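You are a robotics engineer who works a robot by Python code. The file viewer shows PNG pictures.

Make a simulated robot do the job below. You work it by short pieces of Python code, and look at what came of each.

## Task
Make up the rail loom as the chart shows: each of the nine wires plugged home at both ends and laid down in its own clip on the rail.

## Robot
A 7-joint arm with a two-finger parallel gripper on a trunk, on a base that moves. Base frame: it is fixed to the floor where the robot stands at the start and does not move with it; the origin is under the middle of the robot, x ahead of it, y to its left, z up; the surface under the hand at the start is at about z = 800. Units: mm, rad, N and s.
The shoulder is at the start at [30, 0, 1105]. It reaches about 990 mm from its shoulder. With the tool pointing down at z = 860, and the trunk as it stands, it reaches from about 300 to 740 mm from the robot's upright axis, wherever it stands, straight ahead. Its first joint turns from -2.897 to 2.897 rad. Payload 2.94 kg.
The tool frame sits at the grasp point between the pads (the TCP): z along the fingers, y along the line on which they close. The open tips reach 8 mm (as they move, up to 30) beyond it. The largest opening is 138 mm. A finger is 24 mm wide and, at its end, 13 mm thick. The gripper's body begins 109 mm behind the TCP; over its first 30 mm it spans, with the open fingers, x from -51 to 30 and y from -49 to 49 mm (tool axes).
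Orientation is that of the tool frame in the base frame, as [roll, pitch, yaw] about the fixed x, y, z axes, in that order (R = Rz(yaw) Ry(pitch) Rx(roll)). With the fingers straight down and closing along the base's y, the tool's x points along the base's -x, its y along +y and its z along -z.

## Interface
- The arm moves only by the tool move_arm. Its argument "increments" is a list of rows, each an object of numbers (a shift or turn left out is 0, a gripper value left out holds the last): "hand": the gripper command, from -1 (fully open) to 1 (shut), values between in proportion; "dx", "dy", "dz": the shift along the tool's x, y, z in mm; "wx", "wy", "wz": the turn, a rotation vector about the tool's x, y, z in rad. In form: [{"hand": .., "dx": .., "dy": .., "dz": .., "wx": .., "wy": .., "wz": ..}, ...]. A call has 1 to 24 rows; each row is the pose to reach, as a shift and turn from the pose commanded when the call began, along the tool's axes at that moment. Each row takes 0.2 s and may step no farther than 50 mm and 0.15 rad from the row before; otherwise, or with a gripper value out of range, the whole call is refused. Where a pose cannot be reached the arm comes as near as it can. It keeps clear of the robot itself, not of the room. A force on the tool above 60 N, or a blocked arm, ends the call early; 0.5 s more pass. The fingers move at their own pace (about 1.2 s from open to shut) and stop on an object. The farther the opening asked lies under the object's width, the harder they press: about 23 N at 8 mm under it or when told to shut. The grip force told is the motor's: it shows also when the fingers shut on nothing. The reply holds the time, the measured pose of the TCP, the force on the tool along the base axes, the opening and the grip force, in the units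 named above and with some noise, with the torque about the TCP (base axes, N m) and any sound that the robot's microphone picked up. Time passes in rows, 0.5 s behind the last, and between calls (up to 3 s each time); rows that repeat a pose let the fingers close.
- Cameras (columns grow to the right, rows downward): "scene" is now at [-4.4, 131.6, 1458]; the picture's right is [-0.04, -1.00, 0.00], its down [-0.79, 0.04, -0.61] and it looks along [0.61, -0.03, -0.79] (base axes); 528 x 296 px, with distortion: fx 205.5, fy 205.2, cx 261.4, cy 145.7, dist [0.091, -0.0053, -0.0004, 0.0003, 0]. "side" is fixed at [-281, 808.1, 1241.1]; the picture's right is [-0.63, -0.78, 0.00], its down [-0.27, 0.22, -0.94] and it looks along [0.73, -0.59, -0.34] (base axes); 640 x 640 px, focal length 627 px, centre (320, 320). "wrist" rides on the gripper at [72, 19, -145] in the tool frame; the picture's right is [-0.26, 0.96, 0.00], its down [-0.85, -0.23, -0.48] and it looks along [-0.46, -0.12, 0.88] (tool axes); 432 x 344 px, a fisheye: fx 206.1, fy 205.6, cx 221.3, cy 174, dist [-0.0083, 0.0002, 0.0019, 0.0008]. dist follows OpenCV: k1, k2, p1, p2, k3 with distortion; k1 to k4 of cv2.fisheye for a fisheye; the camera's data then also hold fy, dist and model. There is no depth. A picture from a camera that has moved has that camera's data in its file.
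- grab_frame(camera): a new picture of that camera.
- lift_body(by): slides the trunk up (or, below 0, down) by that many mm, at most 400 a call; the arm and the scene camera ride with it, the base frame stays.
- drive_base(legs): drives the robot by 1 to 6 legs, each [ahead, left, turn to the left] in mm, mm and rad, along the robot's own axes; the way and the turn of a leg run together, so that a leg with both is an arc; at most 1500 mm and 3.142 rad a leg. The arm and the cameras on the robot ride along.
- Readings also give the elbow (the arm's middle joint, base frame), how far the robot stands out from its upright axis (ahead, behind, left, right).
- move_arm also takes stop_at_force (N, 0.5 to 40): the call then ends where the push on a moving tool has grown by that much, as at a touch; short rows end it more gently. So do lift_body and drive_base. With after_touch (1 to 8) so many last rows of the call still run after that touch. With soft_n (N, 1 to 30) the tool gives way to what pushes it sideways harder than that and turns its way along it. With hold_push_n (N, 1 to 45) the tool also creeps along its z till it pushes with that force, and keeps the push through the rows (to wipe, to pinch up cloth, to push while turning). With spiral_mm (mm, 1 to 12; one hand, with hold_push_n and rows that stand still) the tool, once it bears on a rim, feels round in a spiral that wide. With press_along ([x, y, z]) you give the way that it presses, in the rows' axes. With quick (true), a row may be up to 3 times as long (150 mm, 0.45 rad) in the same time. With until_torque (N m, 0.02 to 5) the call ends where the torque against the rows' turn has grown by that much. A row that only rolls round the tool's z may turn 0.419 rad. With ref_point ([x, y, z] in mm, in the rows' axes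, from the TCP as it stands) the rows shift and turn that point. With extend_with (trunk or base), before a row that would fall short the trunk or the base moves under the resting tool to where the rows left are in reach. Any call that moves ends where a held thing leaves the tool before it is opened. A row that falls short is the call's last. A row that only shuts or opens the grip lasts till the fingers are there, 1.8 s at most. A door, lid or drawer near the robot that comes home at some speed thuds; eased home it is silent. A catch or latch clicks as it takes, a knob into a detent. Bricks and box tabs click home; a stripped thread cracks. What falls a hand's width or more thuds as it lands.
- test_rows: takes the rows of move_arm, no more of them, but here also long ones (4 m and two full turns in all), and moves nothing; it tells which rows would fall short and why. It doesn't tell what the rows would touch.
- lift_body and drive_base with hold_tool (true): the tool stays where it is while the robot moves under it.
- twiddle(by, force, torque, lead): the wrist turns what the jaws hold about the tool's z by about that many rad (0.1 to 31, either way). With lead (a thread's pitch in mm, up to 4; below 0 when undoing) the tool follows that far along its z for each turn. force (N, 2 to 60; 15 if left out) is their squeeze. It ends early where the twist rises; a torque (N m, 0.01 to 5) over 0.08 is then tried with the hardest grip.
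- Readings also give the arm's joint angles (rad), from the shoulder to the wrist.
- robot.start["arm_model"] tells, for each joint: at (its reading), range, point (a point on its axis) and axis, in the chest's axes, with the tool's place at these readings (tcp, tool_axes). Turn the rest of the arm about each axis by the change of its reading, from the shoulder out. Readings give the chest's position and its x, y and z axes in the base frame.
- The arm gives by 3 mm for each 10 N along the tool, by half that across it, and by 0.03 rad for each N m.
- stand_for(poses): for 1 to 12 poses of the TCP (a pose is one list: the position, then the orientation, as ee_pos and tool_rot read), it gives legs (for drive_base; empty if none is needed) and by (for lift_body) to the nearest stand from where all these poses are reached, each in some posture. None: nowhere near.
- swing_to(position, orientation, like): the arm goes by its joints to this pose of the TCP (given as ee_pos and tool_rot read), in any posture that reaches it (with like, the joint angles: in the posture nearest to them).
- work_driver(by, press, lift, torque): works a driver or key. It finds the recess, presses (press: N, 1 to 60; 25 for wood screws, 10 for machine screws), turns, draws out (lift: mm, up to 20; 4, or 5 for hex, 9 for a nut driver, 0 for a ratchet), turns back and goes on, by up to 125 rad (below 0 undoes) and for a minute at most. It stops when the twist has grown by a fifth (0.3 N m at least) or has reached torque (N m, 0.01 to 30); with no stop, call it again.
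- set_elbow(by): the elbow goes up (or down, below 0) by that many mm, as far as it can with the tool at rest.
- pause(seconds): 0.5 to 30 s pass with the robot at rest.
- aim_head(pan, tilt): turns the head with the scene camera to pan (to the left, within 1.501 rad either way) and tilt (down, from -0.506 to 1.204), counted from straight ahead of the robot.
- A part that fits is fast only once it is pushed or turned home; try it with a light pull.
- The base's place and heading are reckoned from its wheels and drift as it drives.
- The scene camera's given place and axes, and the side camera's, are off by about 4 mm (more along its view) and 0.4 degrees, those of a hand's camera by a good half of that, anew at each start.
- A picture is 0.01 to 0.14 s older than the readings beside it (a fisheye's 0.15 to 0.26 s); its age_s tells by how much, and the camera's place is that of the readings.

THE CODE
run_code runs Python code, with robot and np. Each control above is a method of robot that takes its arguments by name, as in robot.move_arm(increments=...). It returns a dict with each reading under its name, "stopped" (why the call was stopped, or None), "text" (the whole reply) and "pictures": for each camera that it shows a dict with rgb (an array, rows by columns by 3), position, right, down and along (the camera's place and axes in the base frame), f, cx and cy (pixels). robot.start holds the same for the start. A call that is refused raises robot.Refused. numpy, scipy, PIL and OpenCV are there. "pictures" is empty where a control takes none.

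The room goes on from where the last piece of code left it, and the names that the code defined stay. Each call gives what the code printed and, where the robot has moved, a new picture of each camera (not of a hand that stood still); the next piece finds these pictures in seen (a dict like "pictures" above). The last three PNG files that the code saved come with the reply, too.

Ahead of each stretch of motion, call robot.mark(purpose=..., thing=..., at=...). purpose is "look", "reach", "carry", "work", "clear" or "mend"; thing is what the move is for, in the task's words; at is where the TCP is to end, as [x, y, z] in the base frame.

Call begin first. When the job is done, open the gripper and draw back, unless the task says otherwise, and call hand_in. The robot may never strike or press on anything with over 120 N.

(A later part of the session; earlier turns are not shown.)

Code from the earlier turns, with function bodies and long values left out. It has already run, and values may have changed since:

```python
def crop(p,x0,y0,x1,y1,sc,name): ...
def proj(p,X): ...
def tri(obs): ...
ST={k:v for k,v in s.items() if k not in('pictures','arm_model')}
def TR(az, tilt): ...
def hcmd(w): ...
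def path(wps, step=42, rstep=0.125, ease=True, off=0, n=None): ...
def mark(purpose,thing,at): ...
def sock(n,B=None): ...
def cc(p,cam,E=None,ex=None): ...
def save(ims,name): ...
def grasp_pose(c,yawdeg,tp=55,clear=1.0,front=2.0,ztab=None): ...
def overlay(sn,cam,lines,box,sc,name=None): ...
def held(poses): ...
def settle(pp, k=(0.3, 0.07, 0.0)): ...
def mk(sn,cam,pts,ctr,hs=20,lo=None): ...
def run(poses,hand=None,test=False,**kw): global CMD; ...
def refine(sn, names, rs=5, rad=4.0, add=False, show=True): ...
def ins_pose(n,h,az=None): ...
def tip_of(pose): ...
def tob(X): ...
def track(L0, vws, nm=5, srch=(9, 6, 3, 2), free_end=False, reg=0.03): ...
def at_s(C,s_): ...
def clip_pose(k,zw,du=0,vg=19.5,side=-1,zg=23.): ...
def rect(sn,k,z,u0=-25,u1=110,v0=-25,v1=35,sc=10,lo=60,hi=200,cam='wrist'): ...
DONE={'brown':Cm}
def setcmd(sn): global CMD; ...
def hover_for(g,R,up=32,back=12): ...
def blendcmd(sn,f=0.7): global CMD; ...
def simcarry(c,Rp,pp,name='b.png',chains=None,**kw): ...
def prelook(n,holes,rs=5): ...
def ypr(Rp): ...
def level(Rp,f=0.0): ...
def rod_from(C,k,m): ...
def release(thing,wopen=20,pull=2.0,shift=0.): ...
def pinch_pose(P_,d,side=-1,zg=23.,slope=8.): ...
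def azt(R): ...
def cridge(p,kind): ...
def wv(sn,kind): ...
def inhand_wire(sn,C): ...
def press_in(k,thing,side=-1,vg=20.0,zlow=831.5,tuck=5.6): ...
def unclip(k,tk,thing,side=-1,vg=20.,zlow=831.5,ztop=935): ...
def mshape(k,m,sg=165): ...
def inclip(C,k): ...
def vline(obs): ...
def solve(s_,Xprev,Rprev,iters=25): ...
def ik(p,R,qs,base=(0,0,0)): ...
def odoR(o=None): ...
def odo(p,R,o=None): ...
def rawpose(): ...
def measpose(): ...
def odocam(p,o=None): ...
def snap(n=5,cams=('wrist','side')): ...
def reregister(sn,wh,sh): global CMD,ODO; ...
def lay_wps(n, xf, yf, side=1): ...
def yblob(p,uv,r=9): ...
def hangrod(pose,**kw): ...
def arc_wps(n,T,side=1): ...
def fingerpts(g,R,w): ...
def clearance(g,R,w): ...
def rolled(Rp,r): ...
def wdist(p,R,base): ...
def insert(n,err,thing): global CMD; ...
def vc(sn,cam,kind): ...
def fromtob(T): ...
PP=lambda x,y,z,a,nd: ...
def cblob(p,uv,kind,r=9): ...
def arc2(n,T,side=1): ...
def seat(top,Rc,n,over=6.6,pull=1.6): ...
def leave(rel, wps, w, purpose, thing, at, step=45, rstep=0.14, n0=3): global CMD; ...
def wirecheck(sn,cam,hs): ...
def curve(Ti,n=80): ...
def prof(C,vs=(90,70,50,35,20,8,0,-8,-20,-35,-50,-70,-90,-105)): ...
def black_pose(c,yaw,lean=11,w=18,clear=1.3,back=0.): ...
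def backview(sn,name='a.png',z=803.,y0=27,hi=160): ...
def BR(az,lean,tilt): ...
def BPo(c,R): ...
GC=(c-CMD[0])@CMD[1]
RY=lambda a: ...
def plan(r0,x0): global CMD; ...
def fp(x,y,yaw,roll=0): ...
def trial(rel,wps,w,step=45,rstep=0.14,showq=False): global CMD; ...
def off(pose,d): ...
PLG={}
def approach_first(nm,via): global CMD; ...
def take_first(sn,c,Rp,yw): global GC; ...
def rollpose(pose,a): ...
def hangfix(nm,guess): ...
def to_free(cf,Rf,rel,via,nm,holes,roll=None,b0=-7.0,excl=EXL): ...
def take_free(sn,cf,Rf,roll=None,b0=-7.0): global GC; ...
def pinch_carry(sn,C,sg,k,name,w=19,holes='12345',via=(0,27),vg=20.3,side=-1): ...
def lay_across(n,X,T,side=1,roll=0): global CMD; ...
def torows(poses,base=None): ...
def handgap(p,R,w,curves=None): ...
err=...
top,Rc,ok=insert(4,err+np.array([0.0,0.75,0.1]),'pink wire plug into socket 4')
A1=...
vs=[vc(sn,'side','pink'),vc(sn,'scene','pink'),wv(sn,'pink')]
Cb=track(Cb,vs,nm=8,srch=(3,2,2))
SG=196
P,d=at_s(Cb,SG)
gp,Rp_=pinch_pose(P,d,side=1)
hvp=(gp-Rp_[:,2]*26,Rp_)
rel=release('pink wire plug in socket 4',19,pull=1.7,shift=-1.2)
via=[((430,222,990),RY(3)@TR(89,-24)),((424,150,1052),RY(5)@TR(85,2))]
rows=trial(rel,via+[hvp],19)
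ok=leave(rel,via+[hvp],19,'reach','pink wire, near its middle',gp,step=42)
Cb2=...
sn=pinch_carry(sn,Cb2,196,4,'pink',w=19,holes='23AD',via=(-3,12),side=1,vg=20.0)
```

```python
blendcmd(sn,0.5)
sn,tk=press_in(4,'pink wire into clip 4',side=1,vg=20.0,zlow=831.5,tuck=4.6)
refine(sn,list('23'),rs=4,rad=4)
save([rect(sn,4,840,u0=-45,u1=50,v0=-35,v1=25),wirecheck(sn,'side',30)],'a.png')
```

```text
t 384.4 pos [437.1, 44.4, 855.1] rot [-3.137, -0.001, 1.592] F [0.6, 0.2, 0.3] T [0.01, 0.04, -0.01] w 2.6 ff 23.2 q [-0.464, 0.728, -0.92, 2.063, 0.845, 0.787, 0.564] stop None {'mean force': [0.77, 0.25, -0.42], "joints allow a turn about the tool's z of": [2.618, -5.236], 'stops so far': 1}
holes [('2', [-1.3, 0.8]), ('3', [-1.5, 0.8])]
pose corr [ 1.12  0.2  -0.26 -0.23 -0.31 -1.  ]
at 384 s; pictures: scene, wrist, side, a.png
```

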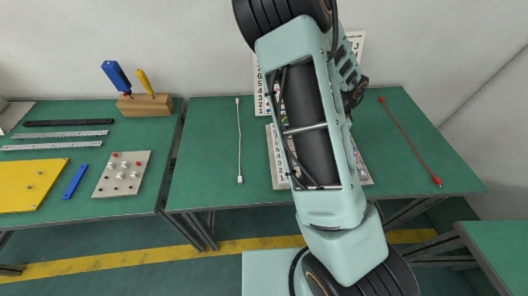

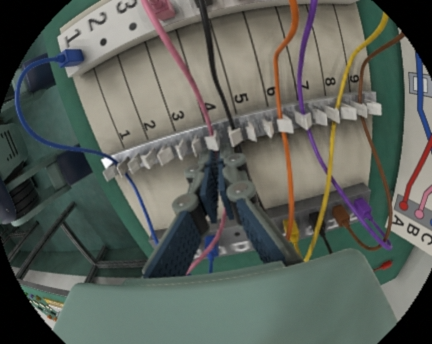

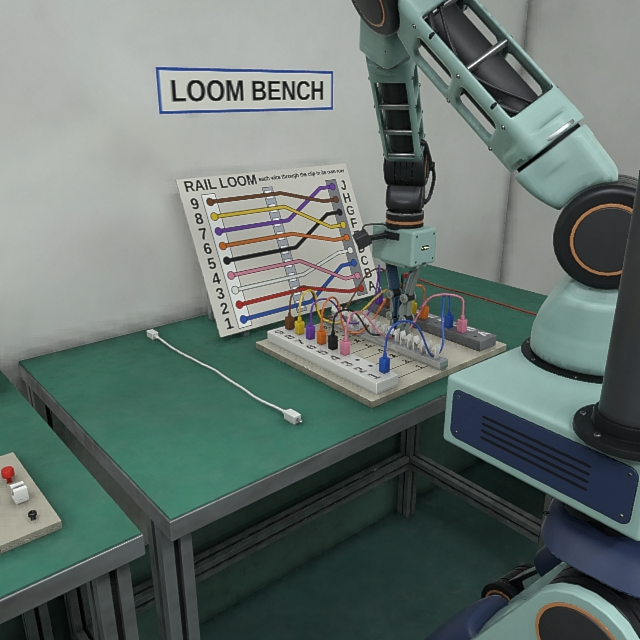

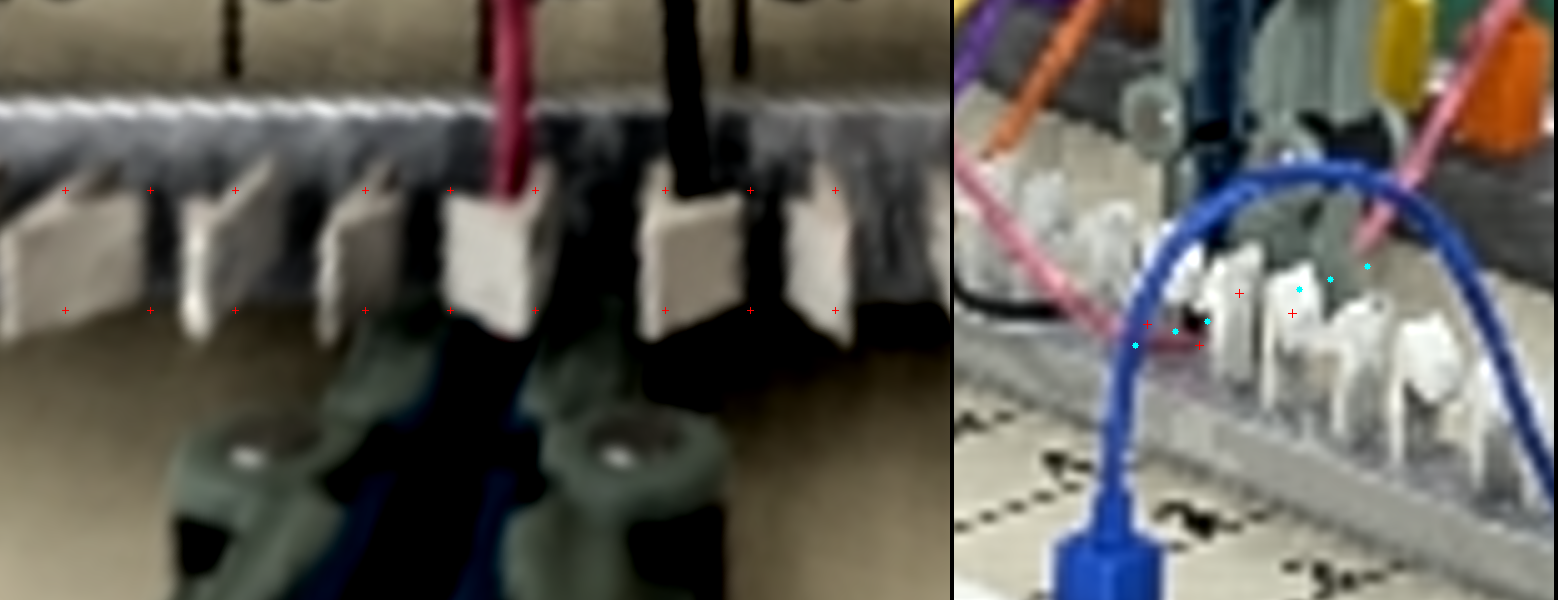

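```python
import inspect
print(tk)
sn=unclip(4,tk,'pink wire in clip 4',side=1,vg=20.0)
```

```text
4.6
t 387.0 pos [432.4, 45.4, 957.7] rot [3.138, 0.0, 1.599] F [0.6, -1.0, 0.1] T [0.01, -0.05, 0.01] w 18.0 ff 0.0 q [-0.648, 0.55, -1.155, 2.019, 0.618, 0.976, 0.719] stop None {"joints allow a turn about the tool's z of": [2.793, -4.189], 'stops so far': 1}
at 387 s; pictures: scene, wrist, side
```

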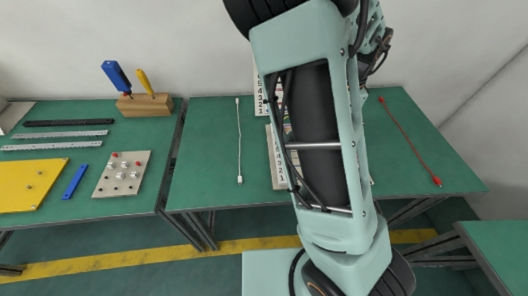

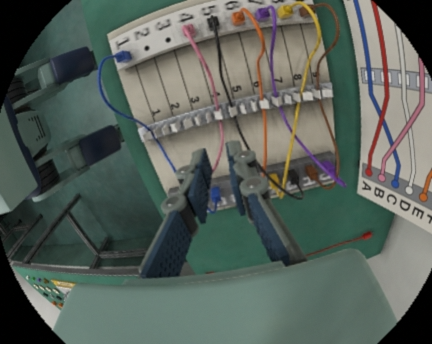

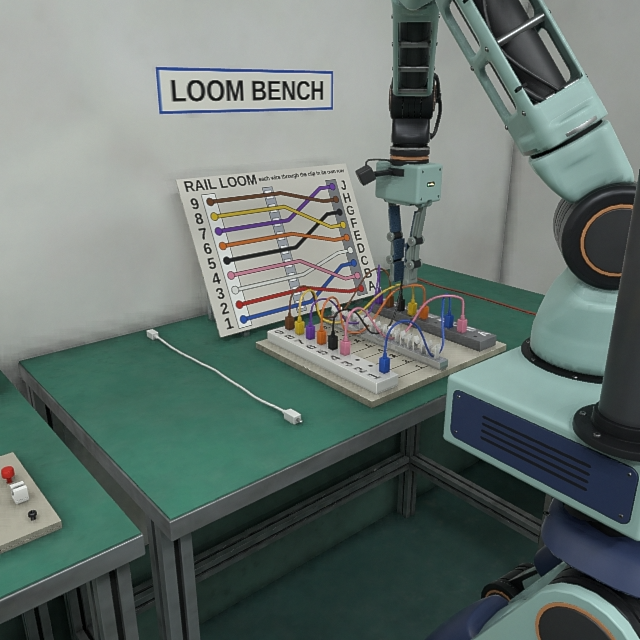

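```python
sn=snap(8,cams=('wrist','side','scene'))
save([rect(sn,4,838,-45,75,-30,35,9)],'a.png')
print([k for k in DONE]); print(prof(DONE['blue']))
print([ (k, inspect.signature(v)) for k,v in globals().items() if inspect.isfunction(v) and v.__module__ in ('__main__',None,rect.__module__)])
```

```text
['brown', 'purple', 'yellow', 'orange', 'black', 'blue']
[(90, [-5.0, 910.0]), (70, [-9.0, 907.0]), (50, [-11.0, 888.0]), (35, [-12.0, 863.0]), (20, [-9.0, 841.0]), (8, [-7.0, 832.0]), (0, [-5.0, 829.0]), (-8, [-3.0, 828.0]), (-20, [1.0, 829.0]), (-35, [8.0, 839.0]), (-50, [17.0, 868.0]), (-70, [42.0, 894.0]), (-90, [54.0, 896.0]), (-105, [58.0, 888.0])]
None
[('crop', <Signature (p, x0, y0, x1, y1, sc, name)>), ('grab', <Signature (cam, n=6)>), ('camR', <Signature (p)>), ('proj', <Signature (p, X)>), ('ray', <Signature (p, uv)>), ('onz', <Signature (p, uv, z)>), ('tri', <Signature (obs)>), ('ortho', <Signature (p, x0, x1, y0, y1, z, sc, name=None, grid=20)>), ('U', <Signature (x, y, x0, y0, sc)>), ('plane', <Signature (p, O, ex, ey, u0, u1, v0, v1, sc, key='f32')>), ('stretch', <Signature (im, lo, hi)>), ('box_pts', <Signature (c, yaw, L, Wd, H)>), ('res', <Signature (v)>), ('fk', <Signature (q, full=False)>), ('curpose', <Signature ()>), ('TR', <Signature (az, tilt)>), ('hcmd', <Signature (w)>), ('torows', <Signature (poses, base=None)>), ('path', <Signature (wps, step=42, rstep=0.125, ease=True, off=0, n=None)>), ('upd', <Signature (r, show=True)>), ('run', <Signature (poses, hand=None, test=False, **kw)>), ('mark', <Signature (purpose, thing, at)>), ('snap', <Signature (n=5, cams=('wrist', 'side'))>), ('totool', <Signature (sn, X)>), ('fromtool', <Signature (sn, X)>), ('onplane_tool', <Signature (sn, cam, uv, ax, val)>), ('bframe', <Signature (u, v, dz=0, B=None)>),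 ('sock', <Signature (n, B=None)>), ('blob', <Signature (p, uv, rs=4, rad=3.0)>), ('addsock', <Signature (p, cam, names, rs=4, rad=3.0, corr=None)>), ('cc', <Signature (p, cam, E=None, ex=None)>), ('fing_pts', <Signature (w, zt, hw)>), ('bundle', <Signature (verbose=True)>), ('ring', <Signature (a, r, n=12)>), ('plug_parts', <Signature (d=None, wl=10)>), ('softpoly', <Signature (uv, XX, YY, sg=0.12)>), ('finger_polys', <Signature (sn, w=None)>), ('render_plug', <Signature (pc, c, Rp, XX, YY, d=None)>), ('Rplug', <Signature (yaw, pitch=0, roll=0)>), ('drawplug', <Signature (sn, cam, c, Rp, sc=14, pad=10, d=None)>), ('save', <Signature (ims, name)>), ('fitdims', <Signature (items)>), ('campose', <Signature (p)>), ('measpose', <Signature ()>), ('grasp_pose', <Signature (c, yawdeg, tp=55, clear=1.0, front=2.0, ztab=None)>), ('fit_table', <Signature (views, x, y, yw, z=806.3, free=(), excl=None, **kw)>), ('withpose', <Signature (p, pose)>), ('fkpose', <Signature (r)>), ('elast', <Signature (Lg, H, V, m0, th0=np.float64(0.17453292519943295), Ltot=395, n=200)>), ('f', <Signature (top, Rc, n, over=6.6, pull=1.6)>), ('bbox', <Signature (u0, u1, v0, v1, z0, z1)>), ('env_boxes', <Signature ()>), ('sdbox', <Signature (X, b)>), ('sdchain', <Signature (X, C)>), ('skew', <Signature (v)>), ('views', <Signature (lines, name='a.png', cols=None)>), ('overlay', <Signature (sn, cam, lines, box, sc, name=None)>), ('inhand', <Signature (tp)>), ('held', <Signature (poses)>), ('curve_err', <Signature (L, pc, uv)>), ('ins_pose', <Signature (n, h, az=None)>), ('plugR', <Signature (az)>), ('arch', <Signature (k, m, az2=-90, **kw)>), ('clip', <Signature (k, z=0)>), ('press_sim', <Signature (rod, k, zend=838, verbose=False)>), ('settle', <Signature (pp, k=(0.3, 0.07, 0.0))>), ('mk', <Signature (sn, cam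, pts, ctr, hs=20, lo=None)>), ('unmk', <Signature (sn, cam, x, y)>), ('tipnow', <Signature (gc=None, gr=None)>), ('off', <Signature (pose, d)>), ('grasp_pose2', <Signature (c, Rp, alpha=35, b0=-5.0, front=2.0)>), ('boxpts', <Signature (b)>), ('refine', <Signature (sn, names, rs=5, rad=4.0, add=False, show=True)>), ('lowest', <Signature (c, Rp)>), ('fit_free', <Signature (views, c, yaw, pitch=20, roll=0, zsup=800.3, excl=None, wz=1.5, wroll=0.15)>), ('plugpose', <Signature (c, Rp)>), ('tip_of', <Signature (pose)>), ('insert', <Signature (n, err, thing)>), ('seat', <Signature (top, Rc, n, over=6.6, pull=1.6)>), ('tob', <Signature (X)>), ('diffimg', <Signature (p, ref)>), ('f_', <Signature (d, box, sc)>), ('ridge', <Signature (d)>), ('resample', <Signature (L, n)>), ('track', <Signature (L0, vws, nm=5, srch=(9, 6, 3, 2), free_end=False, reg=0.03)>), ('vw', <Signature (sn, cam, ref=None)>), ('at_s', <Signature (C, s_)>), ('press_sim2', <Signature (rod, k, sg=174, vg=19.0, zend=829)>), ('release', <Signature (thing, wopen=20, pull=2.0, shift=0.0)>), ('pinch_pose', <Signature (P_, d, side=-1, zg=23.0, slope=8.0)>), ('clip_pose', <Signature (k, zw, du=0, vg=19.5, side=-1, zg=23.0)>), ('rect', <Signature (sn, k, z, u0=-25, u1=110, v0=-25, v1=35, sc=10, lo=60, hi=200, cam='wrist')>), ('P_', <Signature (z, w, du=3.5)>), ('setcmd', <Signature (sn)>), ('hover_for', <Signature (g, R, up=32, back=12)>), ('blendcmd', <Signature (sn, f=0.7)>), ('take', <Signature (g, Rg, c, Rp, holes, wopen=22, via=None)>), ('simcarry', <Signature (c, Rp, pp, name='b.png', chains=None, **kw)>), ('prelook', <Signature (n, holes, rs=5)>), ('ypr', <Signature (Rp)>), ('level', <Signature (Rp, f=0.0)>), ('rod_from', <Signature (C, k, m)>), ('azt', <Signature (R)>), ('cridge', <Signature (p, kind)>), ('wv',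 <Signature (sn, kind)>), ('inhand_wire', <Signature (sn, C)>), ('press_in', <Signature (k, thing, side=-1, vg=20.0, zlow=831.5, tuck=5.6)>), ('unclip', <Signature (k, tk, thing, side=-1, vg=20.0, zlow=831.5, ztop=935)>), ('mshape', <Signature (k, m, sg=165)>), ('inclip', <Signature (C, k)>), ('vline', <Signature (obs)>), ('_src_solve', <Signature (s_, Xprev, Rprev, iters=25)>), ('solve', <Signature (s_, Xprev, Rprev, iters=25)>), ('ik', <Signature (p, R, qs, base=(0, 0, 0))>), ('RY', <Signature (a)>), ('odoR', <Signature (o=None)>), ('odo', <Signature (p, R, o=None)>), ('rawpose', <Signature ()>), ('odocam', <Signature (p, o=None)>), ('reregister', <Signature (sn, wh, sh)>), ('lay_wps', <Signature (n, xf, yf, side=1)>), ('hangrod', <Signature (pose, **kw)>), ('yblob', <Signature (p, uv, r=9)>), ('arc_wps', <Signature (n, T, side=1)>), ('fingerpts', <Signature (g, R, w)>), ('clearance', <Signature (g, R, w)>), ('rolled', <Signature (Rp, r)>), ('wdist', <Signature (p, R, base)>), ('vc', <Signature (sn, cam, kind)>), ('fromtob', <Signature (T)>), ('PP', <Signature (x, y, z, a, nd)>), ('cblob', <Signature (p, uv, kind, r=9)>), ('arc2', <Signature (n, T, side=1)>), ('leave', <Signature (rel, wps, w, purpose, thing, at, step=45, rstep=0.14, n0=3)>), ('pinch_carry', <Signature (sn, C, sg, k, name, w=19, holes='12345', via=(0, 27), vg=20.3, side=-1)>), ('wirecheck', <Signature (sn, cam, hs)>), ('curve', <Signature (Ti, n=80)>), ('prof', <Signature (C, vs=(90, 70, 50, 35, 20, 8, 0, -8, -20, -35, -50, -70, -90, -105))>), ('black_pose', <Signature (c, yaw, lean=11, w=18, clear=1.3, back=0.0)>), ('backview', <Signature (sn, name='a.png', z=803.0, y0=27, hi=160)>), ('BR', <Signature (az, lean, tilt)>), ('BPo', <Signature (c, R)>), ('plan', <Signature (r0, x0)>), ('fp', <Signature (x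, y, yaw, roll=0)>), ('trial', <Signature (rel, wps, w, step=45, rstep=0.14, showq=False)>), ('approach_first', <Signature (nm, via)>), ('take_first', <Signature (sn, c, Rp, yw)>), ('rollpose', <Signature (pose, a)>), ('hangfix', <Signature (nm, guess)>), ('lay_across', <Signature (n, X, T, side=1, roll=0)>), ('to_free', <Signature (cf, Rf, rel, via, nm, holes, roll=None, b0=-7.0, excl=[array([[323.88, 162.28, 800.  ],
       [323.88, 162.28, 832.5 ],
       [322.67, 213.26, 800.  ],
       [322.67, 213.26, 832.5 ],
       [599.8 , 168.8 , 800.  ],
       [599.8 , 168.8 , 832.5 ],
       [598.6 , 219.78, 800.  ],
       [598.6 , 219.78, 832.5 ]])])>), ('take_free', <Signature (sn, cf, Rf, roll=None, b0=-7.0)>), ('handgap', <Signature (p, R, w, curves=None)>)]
at 387 s; pictures: a.png
```

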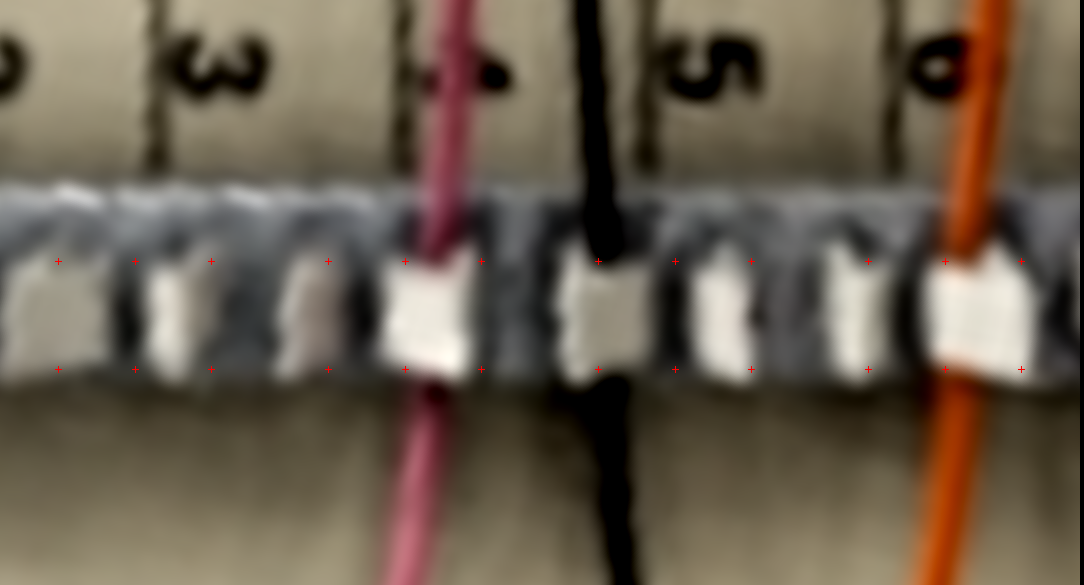

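```python
print(PLG)
print(sock('4'),sock('B'),tob(sock('4')),tob(sock('B')))
```

```text
{'blue': (array([350.96, 513.75, 806.3 ]), array([[-1.  ,  0.01,  0.  ],
       [-0.01, -1.  ,  0.  ],
       [ 0.  ,  0.  ,  1.  ]]), np.float64(180.77252147594047)), 'pink': (array([330.71, 549.41, 806.3 ]), array([[-1.  ,  0.01,  0.  ],
       [-0.01, -1.  ,  0.  ],
       [ 0.  ,  0.  ,  1.  ]]), 181.3), 'white': (array([355.83, 341.5 , 806.3 ]), array([[-1.  ,  0.03,  0.  ],
       [-0.03, -1.  ,  0.  ],
       [ 0.  ,  0.  ,  1.  ]]), np.float64(181.94870849647552))}
[431.15 177.17 832.44] [376.5  -53.7  832.44] [ 89.8  114.79 832.44] [  29.93 -114.79  832.44]
at 387 s; pictures: none, as the robot has not moved
```

```python
init=curve([(90,115,856),(90,113,885),(92,95,910),(95,70,905),(96,45,875),(96,20,841),(95,0,829),(92,-20,829),(85,-38,842),(70,-55,872),(50,-78,900),(35,-102,895),(30,-115,856)])
Cp=track(init,[vc(sn,'side','pink'),wv(sn,'pink')],nm=6,srch=(12,9,6,3,2))
prof(Cp); inclip(Cp,4)
a=overlay(sn,'wrist',[Cp],(130,0,330,220),4); b=overlay(sn,'side',[Cp],(300,260,500,400),5)
save([a,b],'a.png')
```

```text
length 385 top 905, med res 0.11
[(90, [93.0, 905.0]), (70, [96.0, 899.0]), (50, [98.0, 879.0]), (35, [97.0, 857.0]), (20, [95.0, 841.0]), (8, [94.0, 833.0]), (0, [93.0, 830.0]), (-8, [93.0, 828.0]), (-20, [92.0, 830.0]), (-35, [89.0, 840.0]), (-50, [78.0, 869.0]), (-70, [65.0, 894.0]), (-90, [55.0, 902.0]), (-105, [47.0, 899.0])]
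clip 4 (du,z) at v=+5,0,-5: [(3.5, 831.5), (3.2, 829.8), (2.9, 828.7)]
at 387 s; pictures: a.png
```

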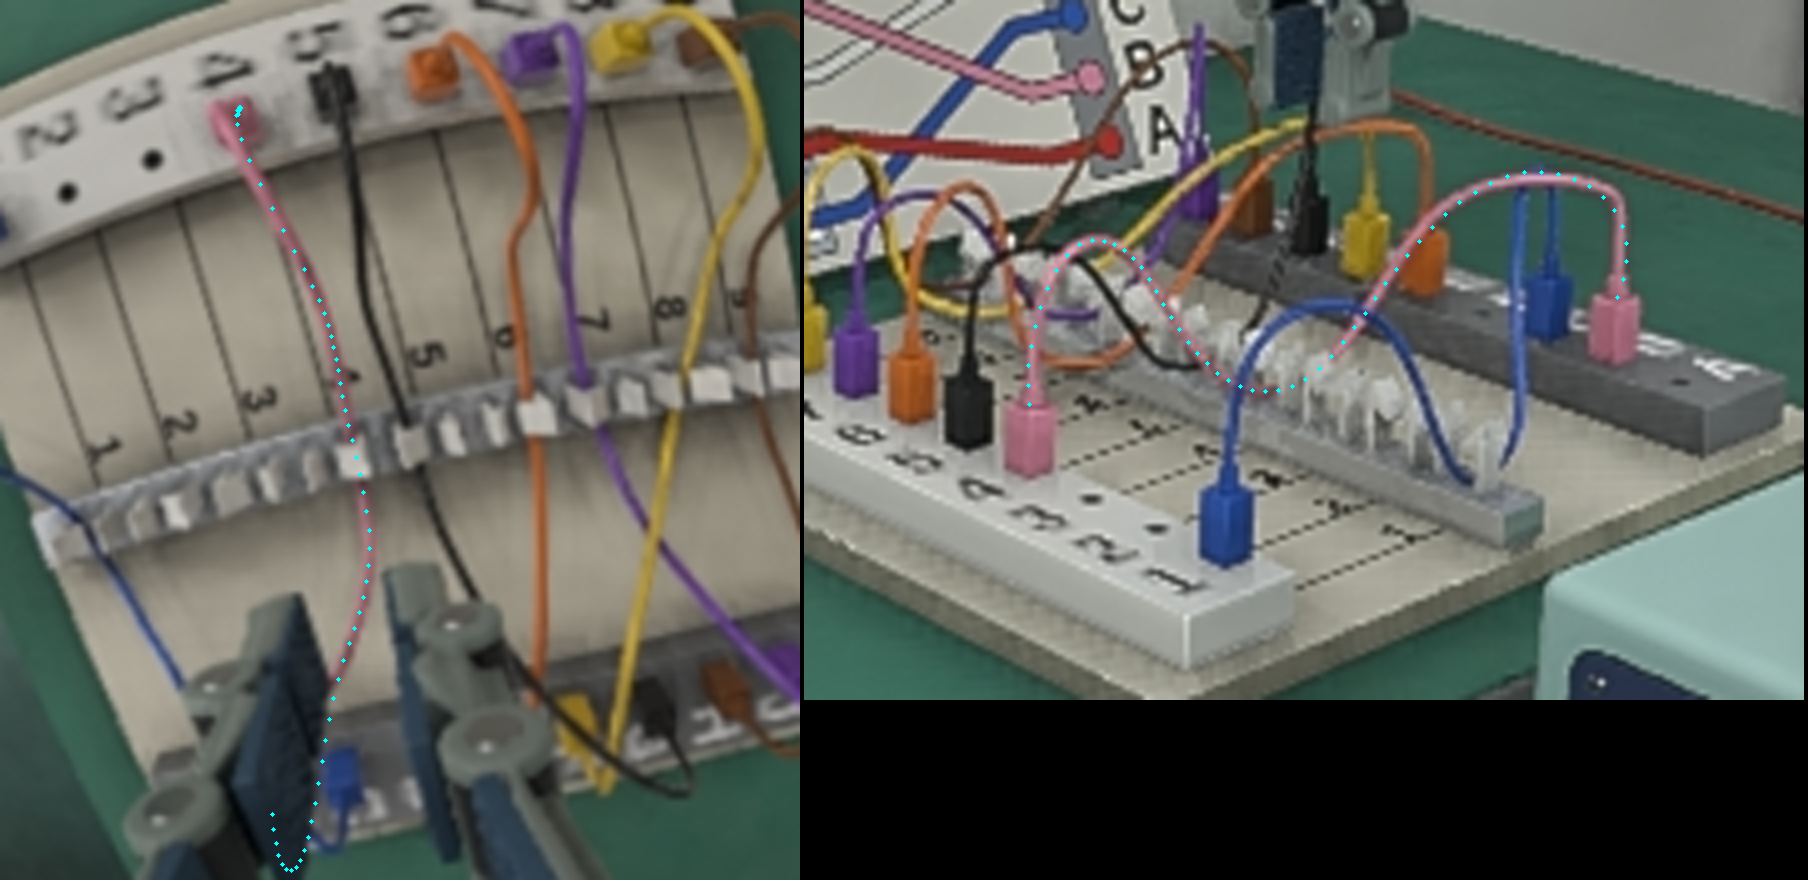

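```python
DONE['pink']=Cp
blendcmd(sn)
c0,_,y0=PLG['white']; g,Rg=grasp_pose(c0,y0,clear=1.5,front=2.4); hv=hover_for(g,Rg,28,10)
print(g,hv[0],wdist(g,Rg,(2,158)))
via=[((415,170,985),TR(118,12)),((398,290,935),TR(166,40))]
pp=settle(path(via+[hv],step=45,rstep=0.14),(0.25,0,0,0))
for p,R in pp: 
    hg=handgap(p,R,22); k=min(hg,key=hg.get); print(p.round(0),k,round(hg[k],0),end=' | ')
print(); print(run(pp,hand=hcmd(22),test=True))
p,R=ins_pose('D',0); print({k:round(v,1) for k,v in handgap(p,R,12).items()}); print({k:round(v,1) for k,v in handgap(p,R,19).items()})
p,R=ins_pose('3',0); print({k:round(v,1) for k,v in handgap(p,R,12).items()})
```

```text
[377.11 342.22 827.44] [385.3  342.5  861.18] 611.6910447643248
[431.  63. 964.] orange 54.0 | [425. 100. 974.] pink 47.0 | [420. 133. 981.] pink 47.0 | [416. 162. 985.] pink 49.0 | [413. 185. 984.] pink 57.0 | [410. 204. 982.] pink 66.0 | [408. 220. 977.] pink 73.0 | [406. 235. 971.] pink 79.0 | [404. 250. 962.] pink 82.0 | [402. 264. 953.] pink 85.0 | [400. 280. 942.] pink 91.0 | [397. 297. 929.] orange 94.0 | [393. 315. 906.] orange 95.0 | [388. 333. 876.] purple 107.0 | [386. 340. 865.] purple 115.0 | [385. 343. 861.] purple 118.0 | [385. 343. 861.] purple 118.0 | [385. 343. 861.] purple 118.0 | 
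every row is in reach
{'brown': np.float64(85.0), 'purple': np.float64(97.8), 'yellow': np.float64(34.4), 'orange': np.float64(3.7), 'black': np.float64(56.1), 'blue': np.float64(4.3), 'pink': np.float64(27.6)}
{'brown': np.float64(85.0), 'purple': np.float64(95.4), 'yellow': np.float64(31.1), 'orange': np.float64(2.8), 'black': np.float64(52.9), 'blue': np.float64(2.5), 'pink': np.float64(24.6)}
{'brown': np.float64(140.8), 'purple': np.float64(87.9), 'yellow': np.float64(122.5), 'orange': np.float64(61.9), 'black': np.float64(31.4), 'blue': np.float64(32.4), 'pink': np.float64(6.2)}
at 387 s; pictures: scene, wrist, side
```

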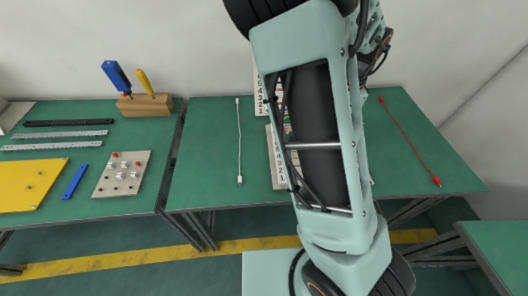

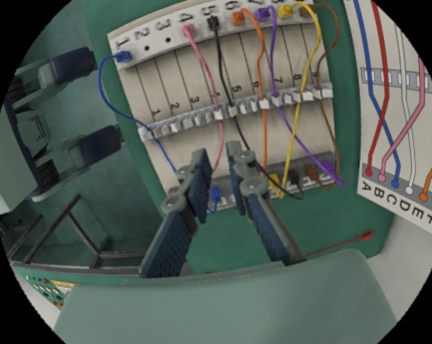

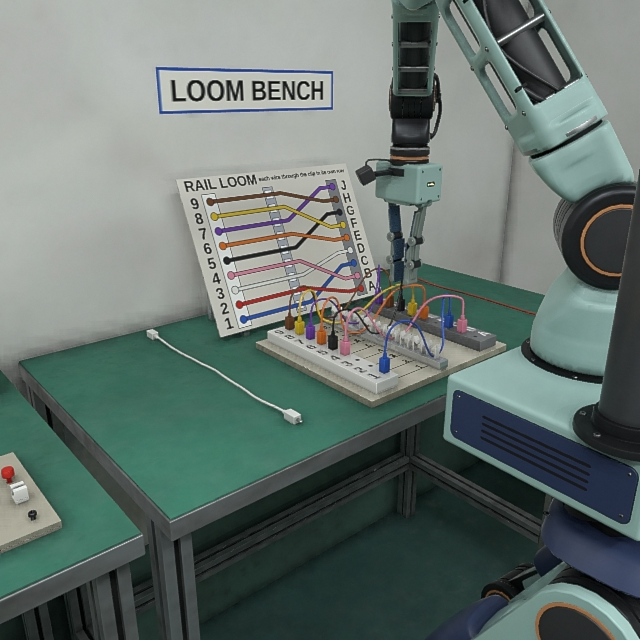

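```python
res_=approach_first('white',via)
print(res_[1],res_[3])
```

```text
18 every row is in reach
t 390.7 pos [385.4, 345.6, 860.0] rot [-3.13, -0.961, -3.116] F [0.2, 0.5, 0.1] T [-0.04, 0.02, 0.04] w 21.8 ff 0.0 q [-0.578, 1.143, -0.438, 1.262, 0.513, 1.812, -0.016] stop None {'mean force': [0.34, -0.19, -0.38], "joints allow a turn about the tool's z of": [3.142, -4.014], 'stops so far': 1}
read-cmd [ 1.08  0.86 -1.18]
plug [355.46 343.56 806.3 ] yaw 182.2 pitch 0.0 roll 0.0 rms 3.5
[355.46 343.56 806.3 ] 182.22001403680005
at 391 s; pictures: scene, wrist, side, a.png
```

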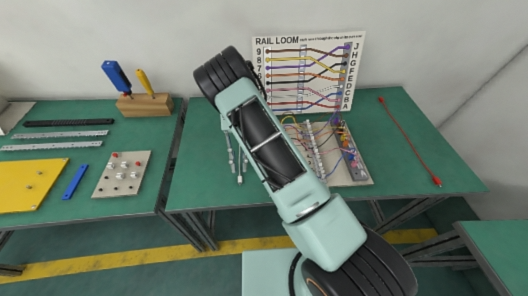

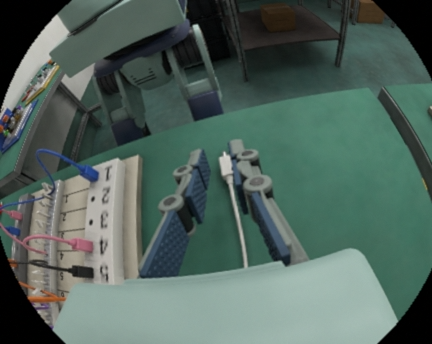

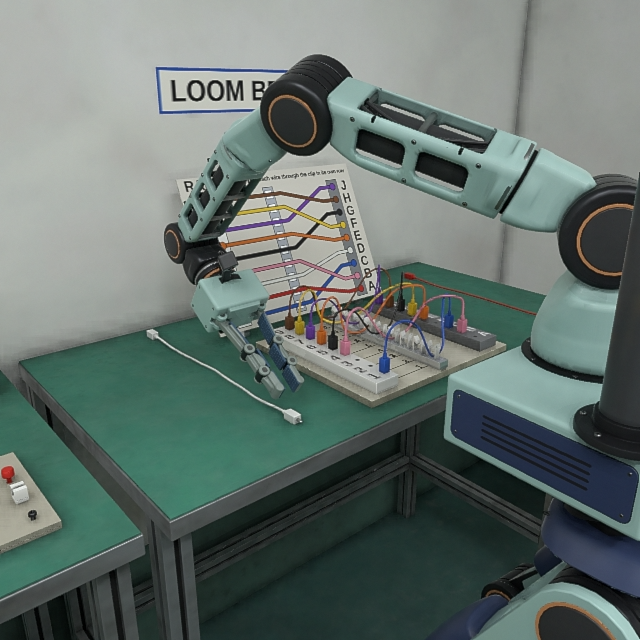

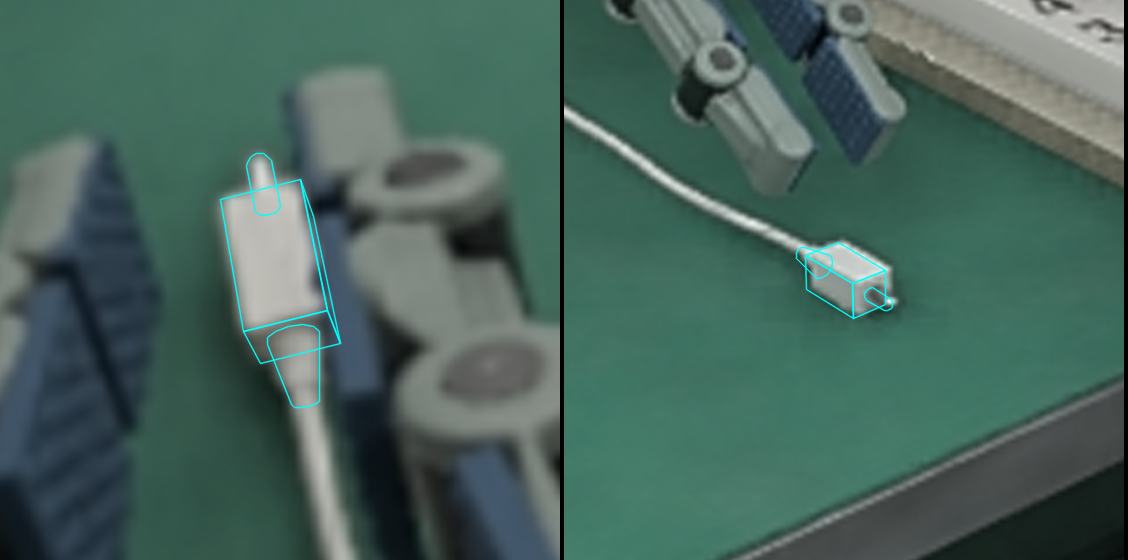

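```python
snR=snap(10,cams=('scene','side'))
sn,c=take_first(*res_)
```

```text
t 392.5 pos [374.9, 346.5, 828.2] rot [3.135, -0.963, -3.103] F [-0.6, 0.0, -1.1] T [0.02, 0.03, -0.02] w 13.2 ff 22.8 q [-0.576, 1.185, -0.415, 1.285, 0.525, 1.747, -0.031] stop None {"joints allow a turn about the tool's z of": [3.316, -4.014], 'stops so far': 1}
pose-cmd [-0.54  0.13  0.76]
GC [-5.8  -0.21 29.56] alpha 34.91401986597345
at 393 s; pictures: scene, wrist, side, a.png
```

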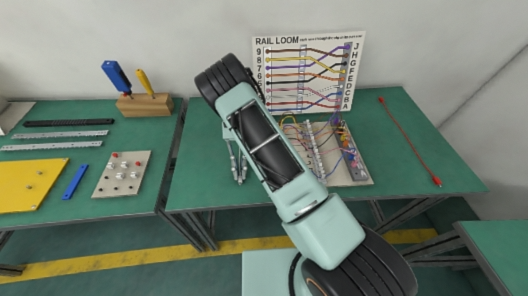

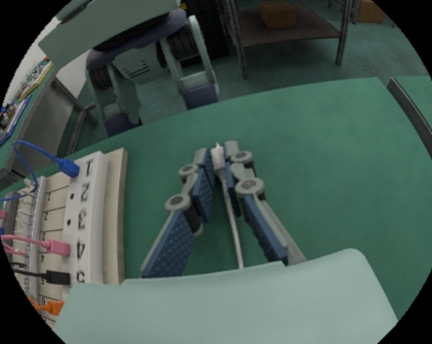

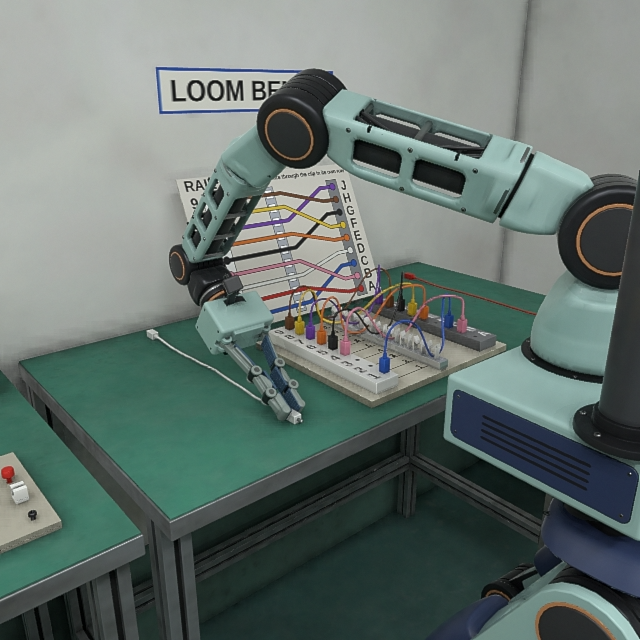

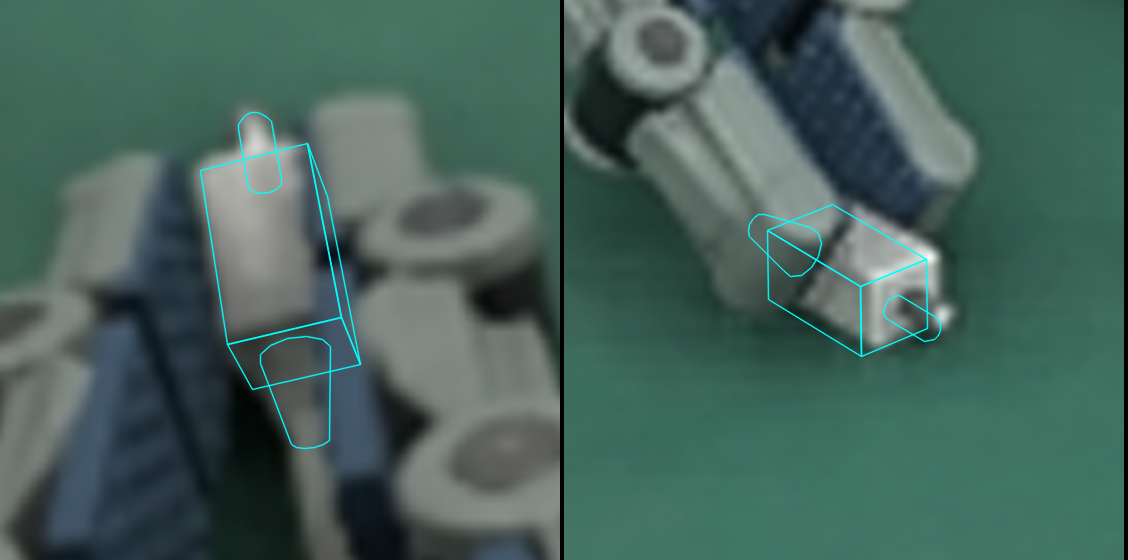

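```python
GC[1]=0.0
T=(385,325)
hang,_=arc_wps('D',T,1); hang=rollpose(off(hang,(0,0,8)),6)
ch,Rh=held([hang])[0]; print(ch,ypr(Rh),hang[0],wdist(*hang,(2,158)))
x,y=c[:2]
w=[PP(x+10,y,870,182,12),PP(x+38,y-6,1020,182,40),PP(x+60,y-25,1138,190,54),PP(x+55,y-70,1158,228,55),hang]
pp=settle(path(w,step=45,rstep=0.13))
print(len(pp),run(pp,hand=1.0,test=True))
q=np.array(ST['joint angles'])
for i,(p,R) in enumerate(pp):
    q,e=ik(p,R,q)
    if i%3==0 or i==len(pp)-1: print(p.round(0),q.round(2),round(e,1),round(wdist(p,R,(2,158))))
```

```text
[ 399.02  221.95 1155.  ] [-90.88  55.36 -10.5 ] [ 402.89  216.25 1184.32] 533.4880291626603
24 every row is in reach
[378. 344. 849.] [-0.59  1.09 -0.42  1.36  0.5   1.7  -0.02] 0.0 597
[387. 342. 967.] [-0.68  0.62 -0.44  1.64  0.36  1.48  0.08] 0.0 535
[ 400.  334. 1087.] [-0.77  0.26 -0.44  1.7   0.16  1.41  0.21] 0.0 520
[ 410.  310. 1174.] [-0.79  0.08 -0.44  1.64  0.04  1.45  0.06] 0.0 534
[ 407.  282. 1186.] [-0.75  0.03 -0.45  1.65  0.01  1.47 -0.36] 0.0 531
[ 405.  256. 1188.] [-0.69  0.02 -0.46  1.66  0.02  1.49 -0.79] 0.0 528
[ 404.  233. 1187.] [-0.63  0.03 -0.46  1.65  0.04  1.53 -1.24] 0.0 531
[ 403.  217. 1185.] [-0.59  0.05 -0.47  1.64  0.04  1.56 -1.57] 0.0 533
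[ 403.  216. 1184.] [-0.59  0.05 -0.47  1.64  0.04  1.56 -1.59] 0.0 533
at 393 s; pictures: scene, wrist, side
```

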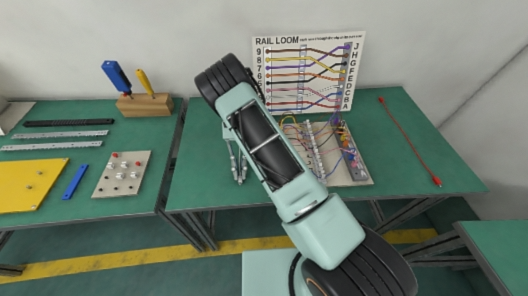

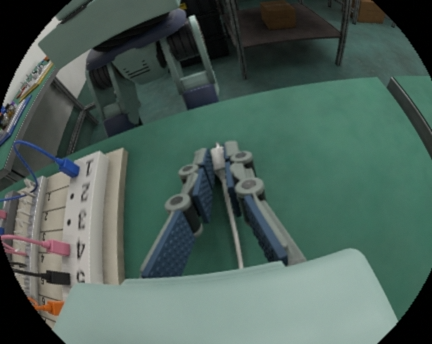

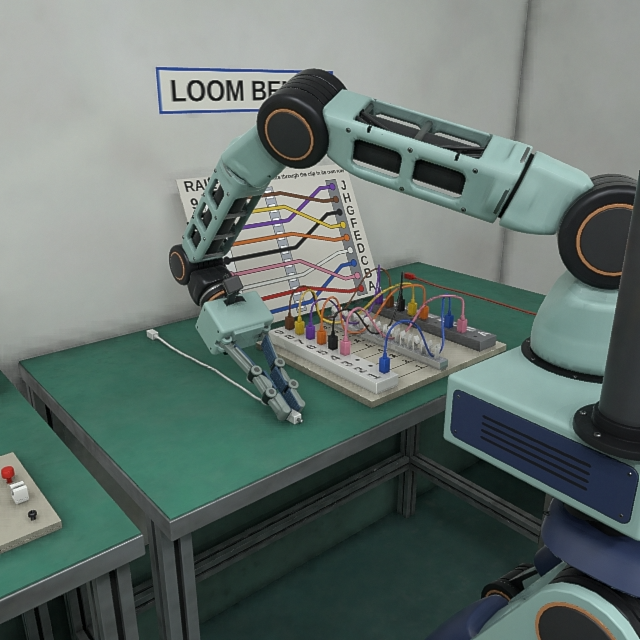

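```python
mark('carry','first plug of the white wire to socket D',ins_pose('D',14.5)[0])
run(pp,hand=1.0)
```

```text
t 397.8 pos [402.2, 216.9, 1185.5] rot [3.039, 0.014, -1.433] F [0.9, -0.2, 0.0] T [0.04, 0.02, 0.05] w 13.2 ff 22.8 q [-0.792, 0.059, -0.682, 1.637, 0.049, 1.562, -1.602] stop None {"joints allow a turn about the tool's z of": [5.411, -1.396], 'stops so far': 1}
at 398 s; pictures: scene, wrist, side
```

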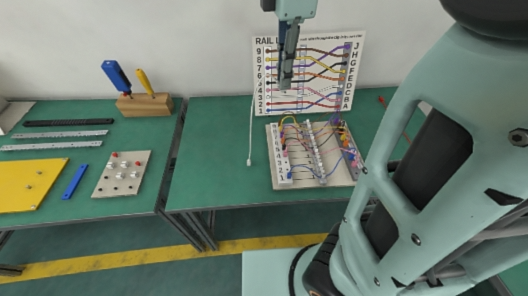

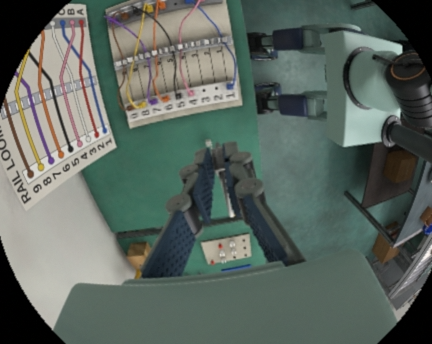

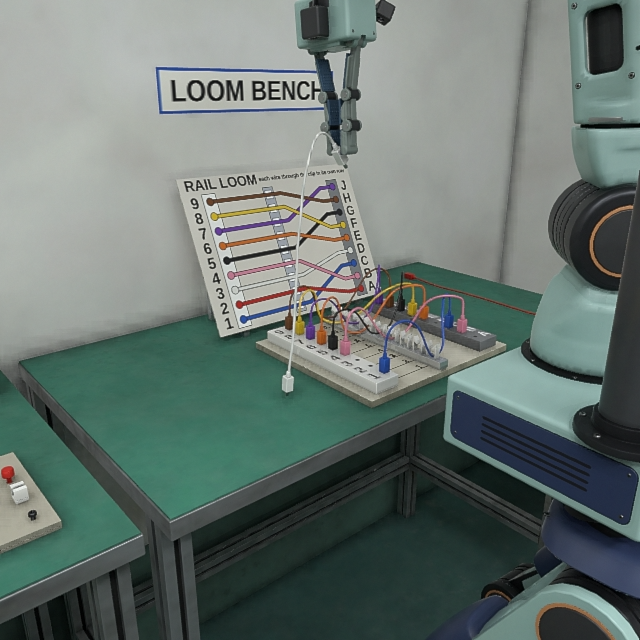

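```python
s2=snap(6,cams=('side','scene')); pcs=[cc(s2[k],k) for k in('side','scene')]
u1=np.array([287.8,384.]); u2=np.array([249.,162.])
X,e=tri([(pcs[0],u1),(pcs[1],u2)]); print(X,e)
save([mk(s2,'side',[X],X,30),mk(s2,'scene',[X],X,20)],'a.png')
```

```text
[411.64 307.36 824.71] [-0.03 -0.02  0.05  0.07]
at 400 s; pictures: a.png
```

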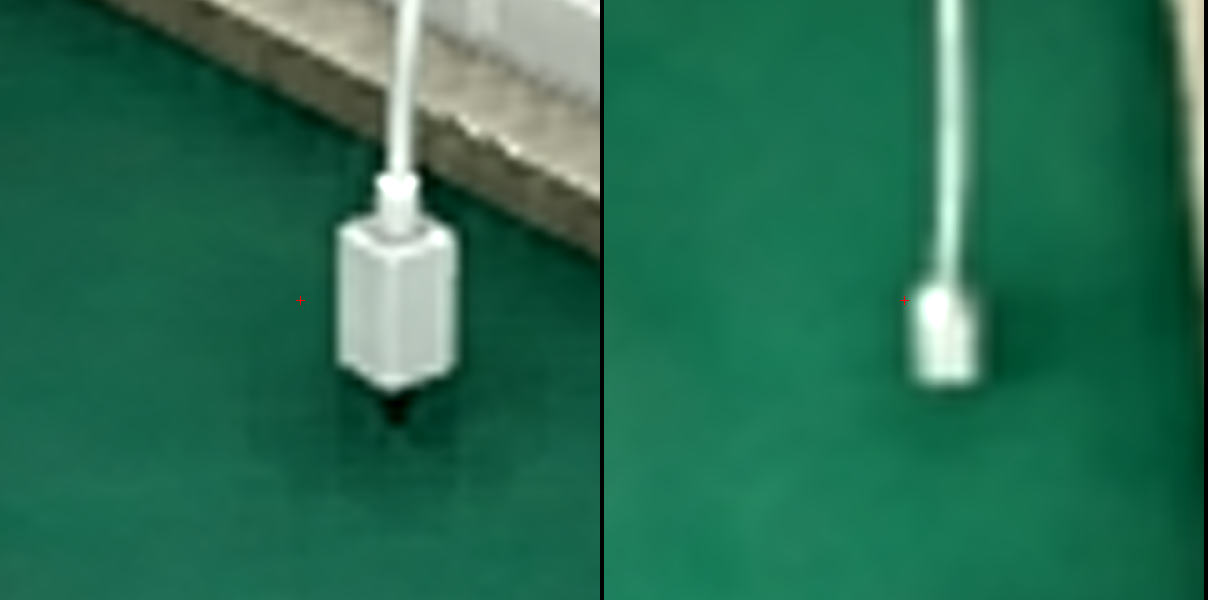

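```python
X,s2=hangfix('white',np.array([400,298,824.]))
```

```text
free plug [397.08 299.14 832.8 ] [ 0.25  0.14 -0.41 -0.55]
at 400 s; pictures: a.png
```

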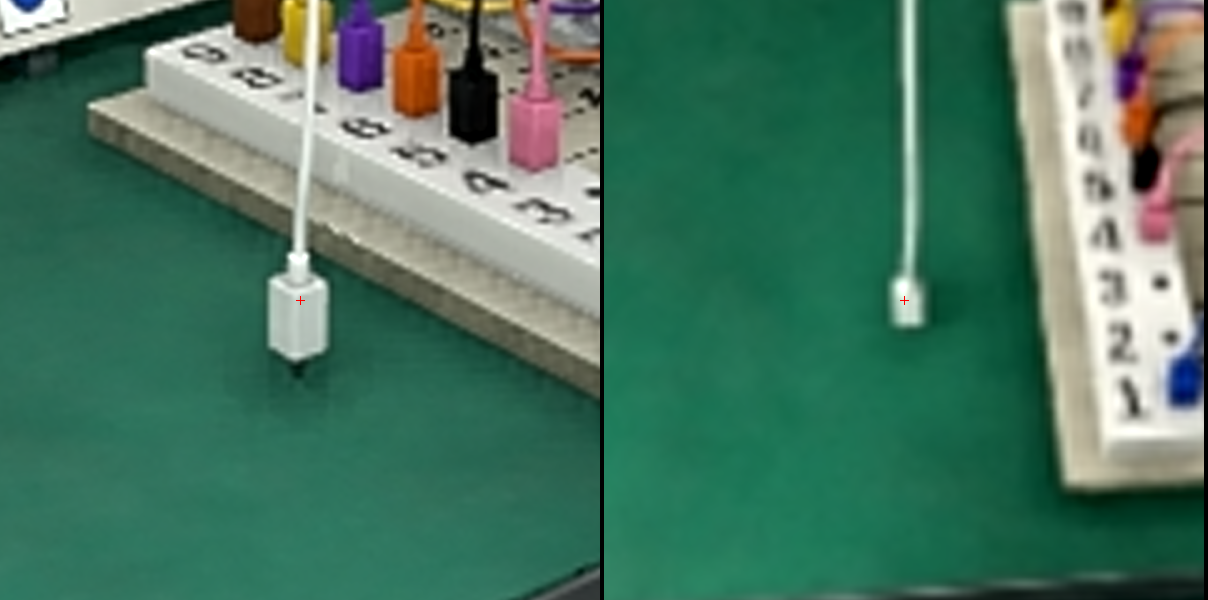

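```python
u1=proj(pcs[0],X)[0]+[-0.4,3.3]; u2=proj(pcs[1],X)[0]+[0.4,0.3]
X,e=tri([(pcs[0],u1),(pcs[1],u2)]); print(X,e)
T=(387,324)
pp,pp2=lay_across('D',X,T,1,roll=6)
print(len(pp),len(pp2),run(pp+pp2,hand=1.0,test=True))
for p,R in pp2[-12:]:
    hg=handgap(p,R,13); k=min(hg,key=hg.get); print(held([(p,R)])[0][0].round(0),k,round(hg[k],0),end=' | ')
```

```text
[400.04 297.79 825.81] [-0.02 -0.01  0.03  0.04]
[[386.0, 248.0, 1158.0], [389.0, 228.0, 1137.0], [407.0, 125.0, 1093.0], [420.0, 54.0, 1032.0], [430.0, -3.0, 948.0], [436.0, -52.0, 890.0], [436.0, -52.0, 858.0]]
6 16 every row is in reach
[ 409.  112. 1084.] pink 181.0 | [ 414.   85. 1063.] pink 167.0 | [ 419.   60. 1039.] orange 139.0 | [ 422.   39. 1013.] orange 107.0 | [426.  21. 984.] orange 75.0 | [429.   2. 956.] orange 45.0 | [432. -20. 931.] orange 24.0 | [435. -45. 908.] orange 15.0 | [436. -52. 876.] orange 8.0 | [436. -52. 864.] orange 7.0 | [436. -52. 860.] orange 6.0 | [436. -52. 858.] orange 6.0 |
at 400 s; pictures: scene, wrist, side
```

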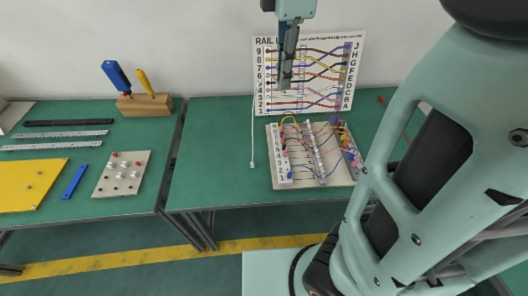

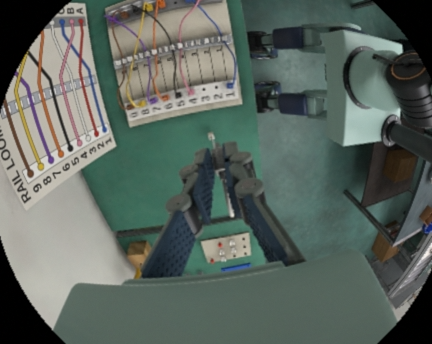

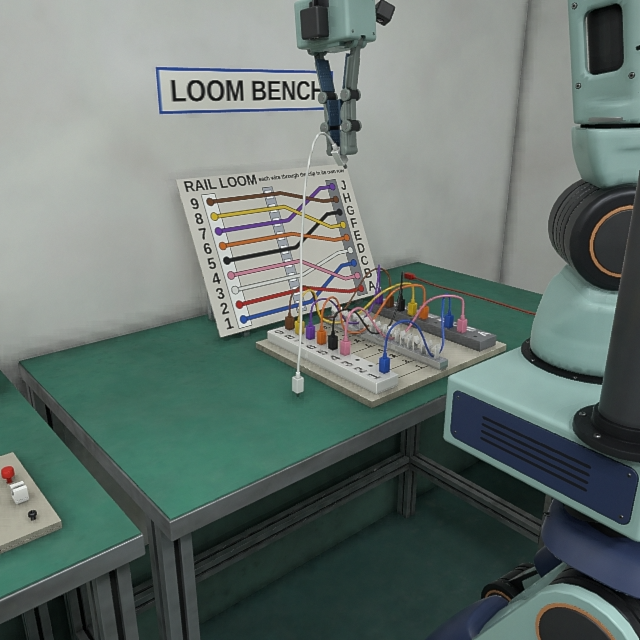

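```python
mark('carry','first plug of the white wire to socket D',ins_pose('D',14.5)[0])
run(pp+pp2,hand=1.0)
sn=snap(8,cams=('wrist','side','scene'))
tp_=tip_of(sn['pose']); print(tp_-sock('D'))
save([mk(sn,'wrist',[tp_,sock('D'),sock('A')],tp_,60),mk(sn,'side',[tp_,sock('D')],tp_,24)],'a.png')
```

```text
t 404.7 pos [436.4, -71.5, 879.8] rot [-3.138, 0.606, -1.544] F [0.0, 0.7, 0.5] T [-0.02, 0.01, -0.01] w 13.2 ff 22.4 q [0.325, 0.946, -0.668, 1.518, 0.871, 1.503, -2.882] stop None {"joints allow a turn about the tool's z of": [6.109, -0.175], 'stops so far': 1}
[0.48 0.11 4.97]
at 406 s; pictures: scene, wrist, side, a.png
```

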